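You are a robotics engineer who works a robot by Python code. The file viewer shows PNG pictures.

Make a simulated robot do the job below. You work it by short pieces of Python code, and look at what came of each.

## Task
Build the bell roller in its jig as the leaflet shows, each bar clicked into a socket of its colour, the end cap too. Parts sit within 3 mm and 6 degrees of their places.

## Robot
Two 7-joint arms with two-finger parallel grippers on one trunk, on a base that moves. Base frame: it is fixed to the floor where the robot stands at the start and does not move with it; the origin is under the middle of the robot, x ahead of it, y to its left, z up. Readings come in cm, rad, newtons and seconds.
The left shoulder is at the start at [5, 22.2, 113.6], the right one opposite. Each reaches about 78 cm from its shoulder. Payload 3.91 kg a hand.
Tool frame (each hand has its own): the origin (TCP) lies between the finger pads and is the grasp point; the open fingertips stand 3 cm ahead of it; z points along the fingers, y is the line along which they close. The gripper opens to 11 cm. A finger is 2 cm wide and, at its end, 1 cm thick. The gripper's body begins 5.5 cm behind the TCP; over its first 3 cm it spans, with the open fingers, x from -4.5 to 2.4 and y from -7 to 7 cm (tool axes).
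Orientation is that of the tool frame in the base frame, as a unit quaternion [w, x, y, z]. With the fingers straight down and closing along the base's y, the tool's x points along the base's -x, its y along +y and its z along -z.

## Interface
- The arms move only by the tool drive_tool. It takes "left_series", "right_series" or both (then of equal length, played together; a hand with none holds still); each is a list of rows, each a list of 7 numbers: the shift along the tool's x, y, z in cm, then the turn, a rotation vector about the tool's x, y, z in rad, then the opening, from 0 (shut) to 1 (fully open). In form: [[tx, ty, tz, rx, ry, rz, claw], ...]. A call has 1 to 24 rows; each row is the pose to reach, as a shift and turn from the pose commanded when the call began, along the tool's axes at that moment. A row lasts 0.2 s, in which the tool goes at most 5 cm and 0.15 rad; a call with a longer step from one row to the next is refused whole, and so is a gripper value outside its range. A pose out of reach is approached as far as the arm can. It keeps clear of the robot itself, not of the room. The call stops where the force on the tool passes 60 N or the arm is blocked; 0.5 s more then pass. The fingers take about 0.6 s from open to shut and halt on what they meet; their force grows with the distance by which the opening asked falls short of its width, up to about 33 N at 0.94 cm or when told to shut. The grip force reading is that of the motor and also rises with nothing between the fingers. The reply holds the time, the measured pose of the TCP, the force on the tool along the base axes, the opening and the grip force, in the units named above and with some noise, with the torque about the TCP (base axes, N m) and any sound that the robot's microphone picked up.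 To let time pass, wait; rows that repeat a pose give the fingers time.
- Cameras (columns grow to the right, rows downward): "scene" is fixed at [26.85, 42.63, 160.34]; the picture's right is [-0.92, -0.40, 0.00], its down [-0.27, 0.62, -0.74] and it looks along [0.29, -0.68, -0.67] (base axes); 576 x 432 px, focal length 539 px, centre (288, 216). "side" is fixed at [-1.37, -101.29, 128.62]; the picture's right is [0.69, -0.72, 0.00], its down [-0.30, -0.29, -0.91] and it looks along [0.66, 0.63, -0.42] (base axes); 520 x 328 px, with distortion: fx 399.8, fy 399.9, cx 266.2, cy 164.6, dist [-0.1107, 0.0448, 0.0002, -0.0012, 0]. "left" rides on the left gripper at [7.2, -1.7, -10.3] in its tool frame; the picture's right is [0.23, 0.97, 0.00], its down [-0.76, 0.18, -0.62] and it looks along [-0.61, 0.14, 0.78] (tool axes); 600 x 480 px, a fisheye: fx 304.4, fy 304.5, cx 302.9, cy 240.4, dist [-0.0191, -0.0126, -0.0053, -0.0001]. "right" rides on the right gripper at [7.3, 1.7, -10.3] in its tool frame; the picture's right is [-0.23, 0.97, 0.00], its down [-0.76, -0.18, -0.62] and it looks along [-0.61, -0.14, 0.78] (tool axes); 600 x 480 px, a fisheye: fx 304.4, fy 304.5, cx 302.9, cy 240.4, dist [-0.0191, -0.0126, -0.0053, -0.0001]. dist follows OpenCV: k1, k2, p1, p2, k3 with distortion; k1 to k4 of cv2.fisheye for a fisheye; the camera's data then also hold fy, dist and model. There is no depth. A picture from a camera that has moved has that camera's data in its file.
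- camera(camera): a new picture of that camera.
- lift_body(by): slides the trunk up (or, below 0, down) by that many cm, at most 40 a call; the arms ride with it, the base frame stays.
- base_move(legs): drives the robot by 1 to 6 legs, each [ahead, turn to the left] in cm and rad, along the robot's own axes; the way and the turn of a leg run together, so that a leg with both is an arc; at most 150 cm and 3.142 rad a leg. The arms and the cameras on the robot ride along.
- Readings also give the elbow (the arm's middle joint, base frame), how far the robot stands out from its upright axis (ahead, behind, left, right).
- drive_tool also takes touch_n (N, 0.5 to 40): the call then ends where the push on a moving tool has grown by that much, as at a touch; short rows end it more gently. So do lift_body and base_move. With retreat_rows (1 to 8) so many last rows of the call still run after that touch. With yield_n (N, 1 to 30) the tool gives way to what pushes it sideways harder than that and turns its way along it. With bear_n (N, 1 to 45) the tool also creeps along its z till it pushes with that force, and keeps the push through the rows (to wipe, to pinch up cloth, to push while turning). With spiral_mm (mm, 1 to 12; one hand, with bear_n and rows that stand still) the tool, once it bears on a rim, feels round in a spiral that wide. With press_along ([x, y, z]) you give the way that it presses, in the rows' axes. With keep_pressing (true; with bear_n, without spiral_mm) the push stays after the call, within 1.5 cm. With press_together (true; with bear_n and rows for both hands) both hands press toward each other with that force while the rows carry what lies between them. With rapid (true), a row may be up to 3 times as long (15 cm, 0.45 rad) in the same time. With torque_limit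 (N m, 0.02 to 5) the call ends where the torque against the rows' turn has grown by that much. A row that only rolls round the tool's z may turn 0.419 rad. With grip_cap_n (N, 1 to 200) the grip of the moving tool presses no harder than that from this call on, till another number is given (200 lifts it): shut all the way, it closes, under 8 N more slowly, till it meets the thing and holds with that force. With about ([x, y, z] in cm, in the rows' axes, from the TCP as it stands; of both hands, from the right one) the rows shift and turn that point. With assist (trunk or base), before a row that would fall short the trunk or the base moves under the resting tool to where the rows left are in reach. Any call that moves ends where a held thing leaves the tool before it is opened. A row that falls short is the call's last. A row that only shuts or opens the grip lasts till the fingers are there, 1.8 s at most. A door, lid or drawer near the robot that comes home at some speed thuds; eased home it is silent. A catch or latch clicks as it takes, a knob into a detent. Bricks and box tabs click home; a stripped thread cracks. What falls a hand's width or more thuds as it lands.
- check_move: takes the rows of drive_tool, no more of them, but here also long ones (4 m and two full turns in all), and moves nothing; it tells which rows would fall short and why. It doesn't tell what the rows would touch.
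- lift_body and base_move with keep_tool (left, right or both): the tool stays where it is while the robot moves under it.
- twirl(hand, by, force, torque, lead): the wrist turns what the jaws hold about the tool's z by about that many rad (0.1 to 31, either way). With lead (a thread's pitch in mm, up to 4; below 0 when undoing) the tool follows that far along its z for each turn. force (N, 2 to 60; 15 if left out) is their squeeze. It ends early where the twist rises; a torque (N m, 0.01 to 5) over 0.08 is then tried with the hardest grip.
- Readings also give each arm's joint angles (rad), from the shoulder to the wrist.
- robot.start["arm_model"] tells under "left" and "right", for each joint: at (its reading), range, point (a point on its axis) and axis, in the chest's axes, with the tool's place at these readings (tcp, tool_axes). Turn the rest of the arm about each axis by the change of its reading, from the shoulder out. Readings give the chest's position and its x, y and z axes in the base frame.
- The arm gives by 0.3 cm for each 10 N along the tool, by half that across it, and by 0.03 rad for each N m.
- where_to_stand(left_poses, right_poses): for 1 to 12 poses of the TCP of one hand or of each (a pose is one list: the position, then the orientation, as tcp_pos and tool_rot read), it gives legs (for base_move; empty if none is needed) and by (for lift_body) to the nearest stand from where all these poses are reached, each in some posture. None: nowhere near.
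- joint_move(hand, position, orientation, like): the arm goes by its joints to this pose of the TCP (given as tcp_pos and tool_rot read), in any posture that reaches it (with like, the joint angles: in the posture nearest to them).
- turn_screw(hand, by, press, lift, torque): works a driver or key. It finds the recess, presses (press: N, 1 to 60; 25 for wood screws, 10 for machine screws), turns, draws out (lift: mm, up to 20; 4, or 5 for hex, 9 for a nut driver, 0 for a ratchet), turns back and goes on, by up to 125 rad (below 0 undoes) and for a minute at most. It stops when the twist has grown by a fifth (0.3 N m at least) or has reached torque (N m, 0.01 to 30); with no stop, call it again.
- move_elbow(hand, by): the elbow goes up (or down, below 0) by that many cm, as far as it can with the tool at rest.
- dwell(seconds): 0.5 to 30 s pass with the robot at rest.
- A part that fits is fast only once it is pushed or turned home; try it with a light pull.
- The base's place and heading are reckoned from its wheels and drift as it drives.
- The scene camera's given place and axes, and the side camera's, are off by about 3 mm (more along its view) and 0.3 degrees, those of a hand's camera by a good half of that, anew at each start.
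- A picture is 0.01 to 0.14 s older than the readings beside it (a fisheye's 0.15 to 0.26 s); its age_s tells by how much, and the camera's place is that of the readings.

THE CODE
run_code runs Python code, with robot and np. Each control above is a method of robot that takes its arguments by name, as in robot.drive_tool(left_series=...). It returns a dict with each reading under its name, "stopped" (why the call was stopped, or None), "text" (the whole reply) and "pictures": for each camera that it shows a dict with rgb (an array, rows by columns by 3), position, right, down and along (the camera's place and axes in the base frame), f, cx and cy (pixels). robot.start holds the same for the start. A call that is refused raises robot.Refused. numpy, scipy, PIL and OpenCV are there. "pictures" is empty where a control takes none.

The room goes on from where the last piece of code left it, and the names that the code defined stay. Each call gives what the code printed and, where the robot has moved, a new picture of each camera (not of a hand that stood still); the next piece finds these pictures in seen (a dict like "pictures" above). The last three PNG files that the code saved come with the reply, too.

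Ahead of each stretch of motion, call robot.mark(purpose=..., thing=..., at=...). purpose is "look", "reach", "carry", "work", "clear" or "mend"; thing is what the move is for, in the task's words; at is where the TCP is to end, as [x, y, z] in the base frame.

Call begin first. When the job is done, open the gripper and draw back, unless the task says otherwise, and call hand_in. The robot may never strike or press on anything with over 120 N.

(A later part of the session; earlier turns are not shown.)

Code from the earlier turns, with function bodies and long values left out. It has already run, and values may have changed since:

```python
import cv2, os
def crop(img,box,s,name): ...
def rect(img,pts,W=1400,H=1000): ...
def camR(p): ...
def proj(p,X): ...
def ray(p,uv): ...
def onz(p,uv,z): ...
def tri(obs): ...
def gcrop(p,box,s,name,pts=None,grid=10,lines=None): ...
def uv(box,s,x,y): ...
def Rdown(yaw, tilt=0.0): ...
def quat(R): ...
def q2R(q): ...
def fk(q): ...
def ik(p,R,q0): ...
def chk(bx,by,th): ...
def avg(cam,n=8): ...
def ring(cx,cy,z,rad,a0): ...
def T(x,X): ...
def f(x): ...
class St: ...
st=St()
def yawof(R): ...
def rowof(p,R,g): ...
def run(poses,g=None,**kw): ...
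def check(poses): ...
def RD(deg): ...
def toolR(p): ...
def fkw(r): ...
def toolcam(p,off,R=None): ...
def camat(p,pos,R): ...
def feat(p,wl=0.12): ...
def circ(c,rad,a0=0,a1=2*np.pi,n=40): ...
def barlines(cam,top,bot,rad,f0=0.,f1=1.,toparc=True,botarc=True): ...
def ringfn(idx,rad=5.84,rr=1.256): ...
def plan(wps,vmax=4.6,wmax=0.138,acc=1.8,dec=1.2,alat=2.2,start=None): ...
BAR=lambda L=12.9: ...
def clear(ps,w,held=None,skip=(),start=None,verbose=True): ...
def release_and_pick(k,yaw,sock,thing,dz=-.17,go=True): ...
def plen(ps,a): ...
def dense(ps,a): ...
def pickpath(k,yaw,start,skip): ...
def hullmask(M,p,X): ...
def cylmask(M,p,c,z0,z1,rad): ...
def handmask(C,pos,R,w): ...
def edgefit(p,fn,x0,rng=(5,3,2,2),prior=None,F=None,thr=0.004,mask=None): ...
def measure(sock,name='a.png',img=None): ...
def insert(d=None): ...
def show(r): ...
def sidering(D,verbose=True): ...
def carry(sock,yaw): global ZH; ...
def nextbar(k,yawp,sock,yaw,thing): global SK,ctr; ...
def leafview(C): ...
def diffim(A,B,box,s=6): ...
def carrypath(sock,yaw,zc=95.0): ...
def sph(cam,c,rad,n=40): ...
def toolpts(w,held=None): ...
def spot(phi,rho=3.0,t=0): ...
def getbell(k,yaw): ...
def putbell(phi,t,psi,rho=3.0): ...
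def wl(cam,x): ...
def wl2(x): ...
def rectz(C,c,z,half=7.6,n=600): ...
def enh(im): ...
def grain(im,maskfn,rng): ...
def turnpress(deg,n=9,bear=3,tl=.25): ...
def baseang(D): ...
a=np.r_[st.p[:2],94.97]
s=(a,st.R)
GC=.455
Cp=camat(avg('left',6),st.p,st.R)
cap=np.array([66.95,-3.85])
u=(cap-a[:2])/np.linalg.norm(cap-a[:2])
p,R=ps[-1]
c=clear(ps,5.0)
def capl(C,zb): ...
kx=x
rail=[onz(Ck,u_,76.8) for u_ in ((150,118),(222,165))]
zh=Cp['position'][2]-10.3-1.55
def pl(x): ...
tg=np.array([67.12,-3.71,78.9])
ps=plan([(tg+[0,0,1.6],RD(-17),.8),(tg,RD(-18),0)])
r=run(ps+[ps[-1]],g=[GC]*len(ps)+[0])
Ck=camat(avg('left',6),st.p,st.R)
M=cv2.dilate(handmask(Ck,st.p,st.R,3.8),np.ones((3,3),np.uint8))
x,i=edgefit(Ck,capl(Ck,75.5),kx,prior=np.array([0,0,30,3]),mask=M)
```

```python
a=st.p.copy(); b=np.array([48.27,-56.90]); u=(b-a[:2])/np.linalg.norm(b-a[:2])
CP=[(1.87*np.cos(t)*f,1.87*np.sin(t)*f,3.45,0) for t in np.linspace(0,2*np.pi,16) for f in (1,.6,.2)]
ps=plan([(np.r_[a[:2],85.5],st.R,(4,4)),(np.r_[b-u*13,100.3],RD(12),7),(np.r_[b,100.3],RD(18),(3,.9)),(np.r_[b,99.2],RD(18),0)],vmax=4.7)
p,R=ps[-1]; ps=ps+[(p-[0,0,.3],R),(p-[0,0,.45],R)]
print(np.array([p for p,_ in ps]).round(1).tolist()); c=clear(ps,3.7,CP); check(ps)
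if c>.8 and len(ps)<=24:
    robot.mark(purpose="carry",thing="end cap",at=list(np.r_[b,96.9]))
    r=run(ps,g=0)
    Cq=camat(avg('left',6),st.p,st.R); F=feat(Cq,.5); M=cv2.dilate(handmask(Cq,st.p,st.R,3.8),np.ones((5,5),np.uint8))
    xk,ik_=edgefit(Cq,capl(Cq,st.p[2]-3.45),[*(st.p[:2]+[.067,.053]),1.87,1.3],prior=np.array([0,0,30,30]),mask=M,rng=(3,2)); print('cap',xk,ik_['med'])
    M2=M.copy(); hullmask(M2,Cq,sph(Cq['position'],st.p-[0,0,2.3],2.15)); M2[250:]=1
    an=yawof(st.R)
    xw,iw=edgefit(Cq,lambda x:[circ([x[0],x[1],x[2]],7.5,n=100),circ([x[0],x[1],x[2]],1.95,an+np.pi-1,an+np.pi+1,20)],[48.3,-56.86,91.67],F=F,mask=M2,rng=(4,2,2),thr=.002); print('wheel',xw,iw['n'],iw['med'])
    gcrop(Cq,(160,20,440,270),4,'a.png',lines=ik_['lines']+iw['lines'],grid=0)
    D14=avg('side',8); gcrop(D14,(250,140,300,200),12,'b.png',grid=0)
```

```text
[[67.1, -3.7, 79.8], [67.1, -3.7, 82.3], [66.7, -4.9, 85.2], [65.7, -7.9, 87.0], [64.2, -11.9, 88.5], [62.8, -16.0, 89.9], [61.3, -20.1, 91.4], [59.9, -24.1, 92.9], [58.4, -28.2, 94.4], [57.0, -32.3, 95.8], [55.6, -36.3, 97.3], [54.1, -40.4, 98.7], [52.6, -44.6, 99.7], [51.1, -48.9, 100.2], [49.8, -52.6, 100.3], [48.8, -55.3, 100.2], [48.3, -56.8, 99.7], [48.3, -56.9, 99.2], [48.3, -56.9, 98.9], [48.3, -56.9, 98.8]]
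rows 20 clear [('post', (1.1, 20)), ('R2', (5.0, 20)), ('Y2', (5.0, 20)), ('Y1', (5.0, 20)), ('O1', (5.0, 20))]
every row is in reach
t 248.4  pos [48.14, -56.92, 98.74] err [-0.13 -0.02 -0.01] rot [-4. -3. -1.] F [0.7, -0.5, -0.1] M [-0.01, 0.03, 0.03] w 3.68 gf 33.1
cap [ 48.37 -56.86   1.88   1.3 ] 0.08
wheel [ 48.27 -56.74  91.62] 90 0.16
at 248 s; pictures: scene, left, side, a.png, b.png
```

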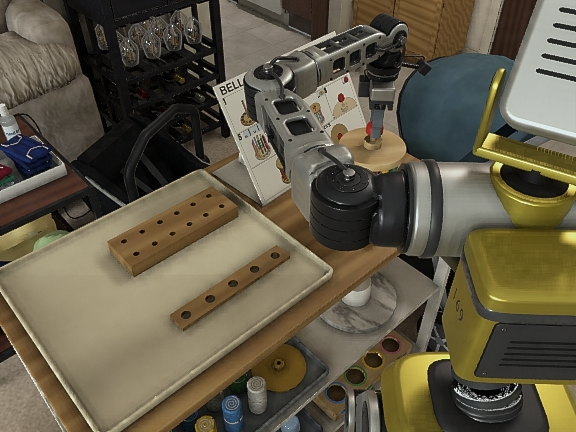

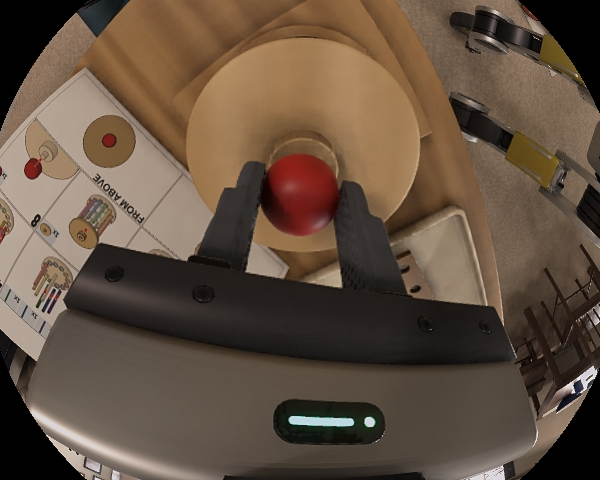

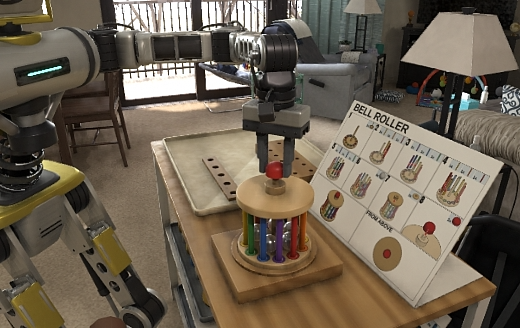

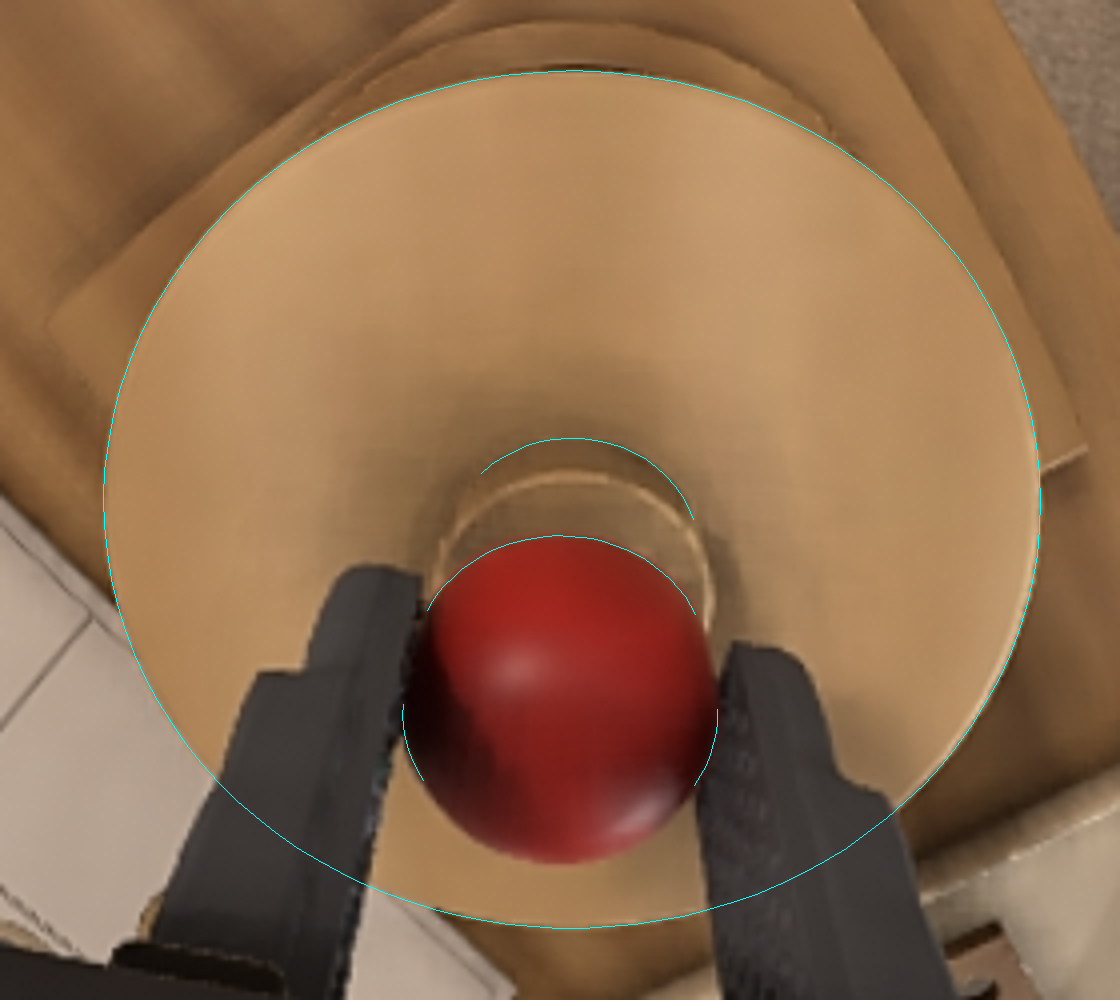

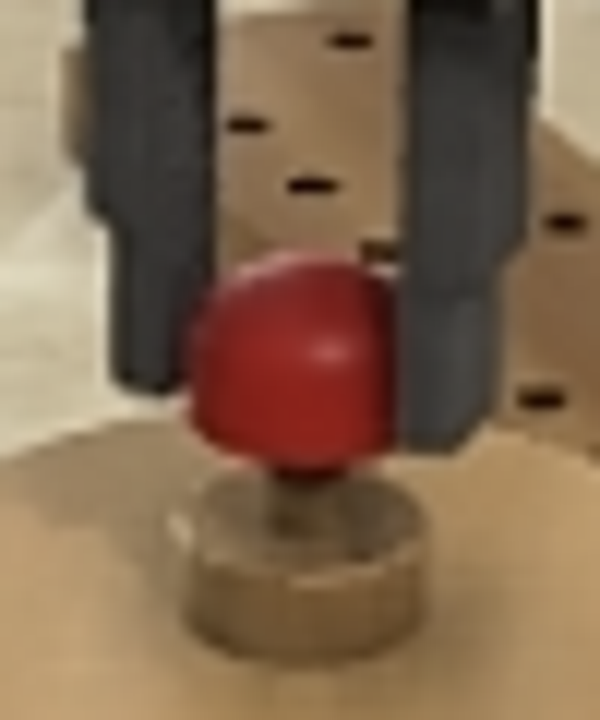

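```python
xy=st.p[:2]+[-.06,.12]
zs=[98.4,98.1,97.85,97.6,97.35,97.1,96.9,96.7,96.5,96.3,96.1,95.9]
robot.mark(purpose="work",thing="end cap",at=list(np.r_[xy,96.85]))
r=run([(np.r_[xy,z],st.R) for z in zs],g=0,touch_n=15)
if r['stopped']: st.p[2]=r['left_tcp_pos'][2]
D15=avg('side',8); gcrop(D15,(250,140,300,200),12,'b.png',grid=0)
```

```text
t 251.4 STOP pos [48.08, -57.0, 96.9] err [-0.13 -0.22  1.  ] rot [-6. -1.  3.] F [1.0, 0.7, 3.5] M [-0.09, -0.03, 0.0] w 3.68 gf 33.3
   >> heard: snap
   >> stopped in row 12 (left hand): the force on the tool changed by as much as was asked; the commanded pose now lies on the row's line, as far along as t
at 251 s; pictures: scene, left, side, b.png
```

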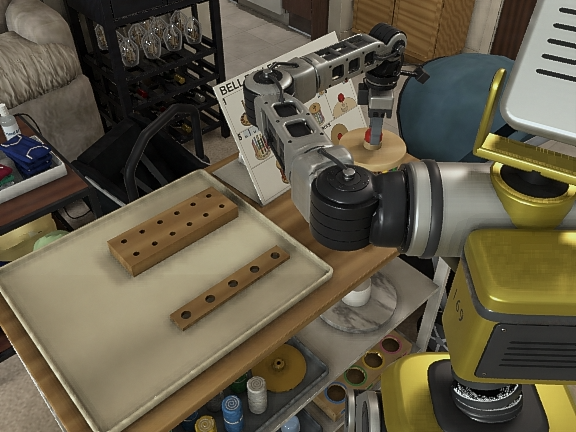

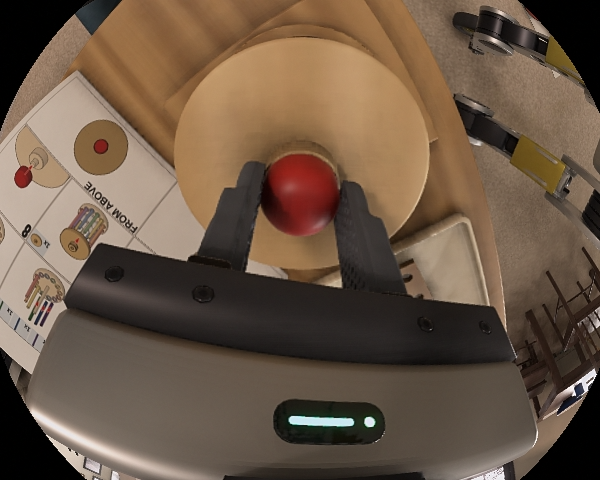

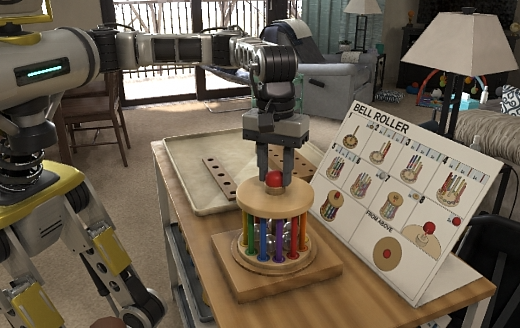

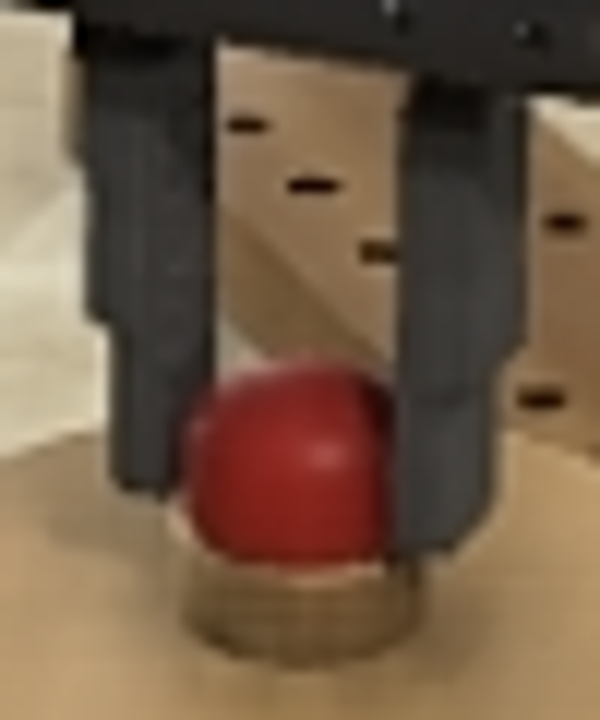

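```python
r=run([(st.p+[0,0,d],st.R) for d in (.18,.35,.35,.35)],g=0,touch_n=9)
if r['left_force'][2]<-1.5:
    a=st.p-[0,0,.2]; s=(a,st.R); e=np.array([49,-41,107.])
    robot.mark(purpose="clear",thing="end cap",at=list(e))
    r=run([s,s],g=[0,.5])
    assert r['left_gripper_width']>5
    ps=plan([(np.r_[a[:2],104],st.R,(3,4)),(e,st.R,0)]); check(ps)
    r=run(ps,g=[.5 if p[2]<101 else 1. for p,_ in ps])
    D16=avg('side',10); S16=avg('scene',10); gcrop(D16,(215,155,350,305),7,'a.png',grid=0); baseang(D16)
```

```text
t 252.4  pos [48.24, -56.79, 96.83] err [ 0.03 -0.01 -0.42] rot [-2. -0. -1.] F [0.1, -0.3, -6.2] M [-0.08, -0.02, 0.04] w 3.68 gf 33.4
t 253.1  pos [48.27, -56.88, 97.13] err [ 0.06 -0.1   0.08] rot [-2. -0. -1.] F [0.1, 0.5, 0.0] M [-0.02, 0.01, 0.01] w 5.48 gf 0.0
every row is in reach
t 255.2  pos [49.01, -40.98, 106.99] err [ 0.01  0.02 -0.01] rot [-0.  2. -1.] F [0.2, 0.2, 0.1] M [0.0, -0.04, -0.02] w 11.01 gf 0.1
base [ 49.1  -55.55] -100.48 109 0.24
at 255 s; pictures: scene, left, side, a.png
```

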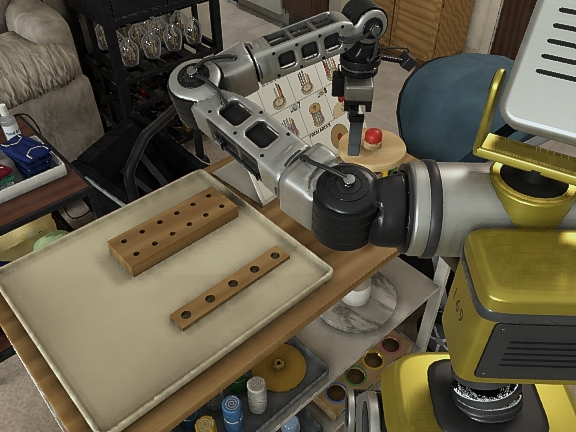

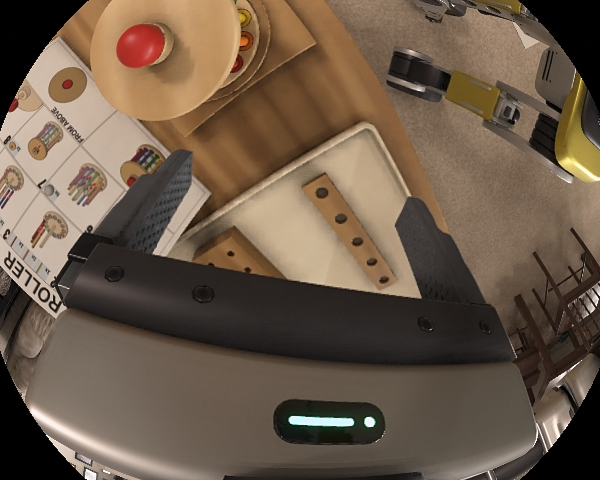

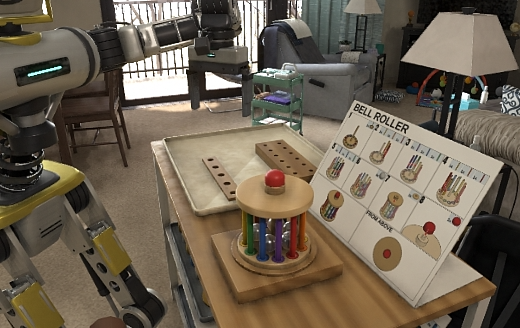

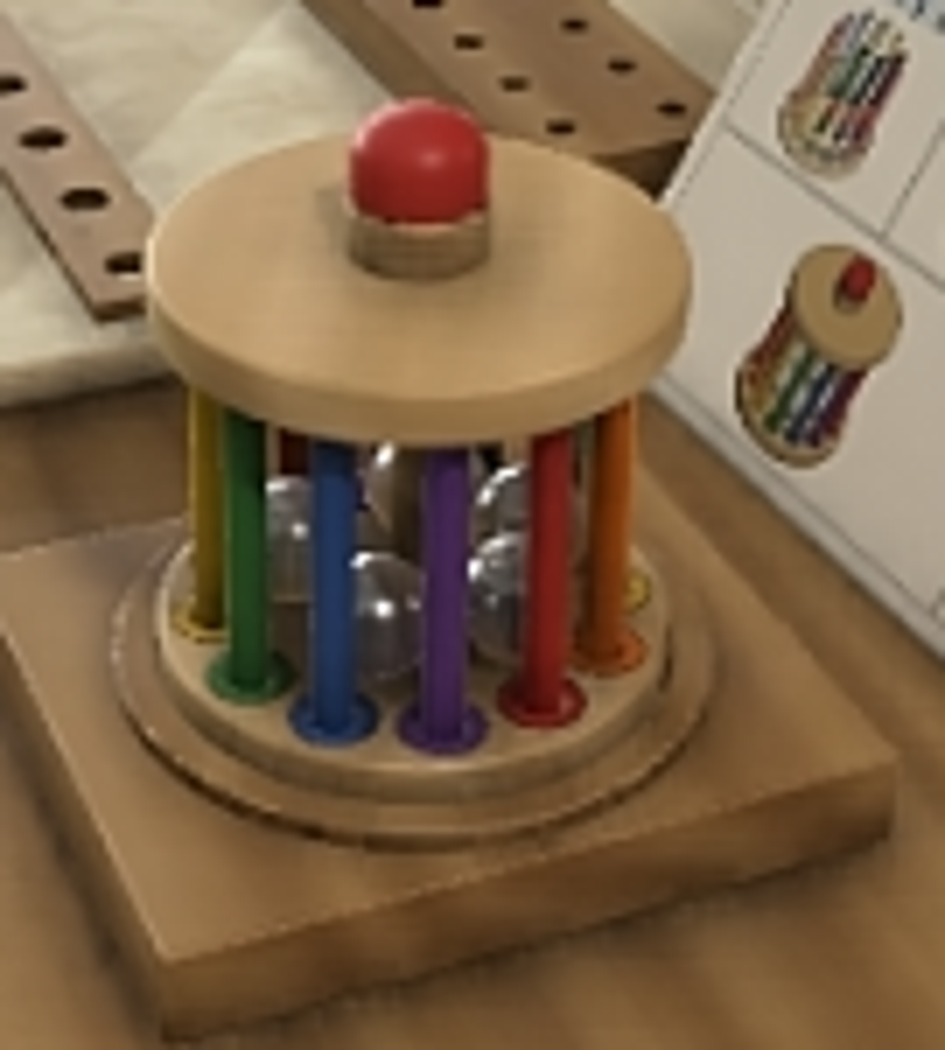

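Request:
hand_in()

```text
Handed in.
```

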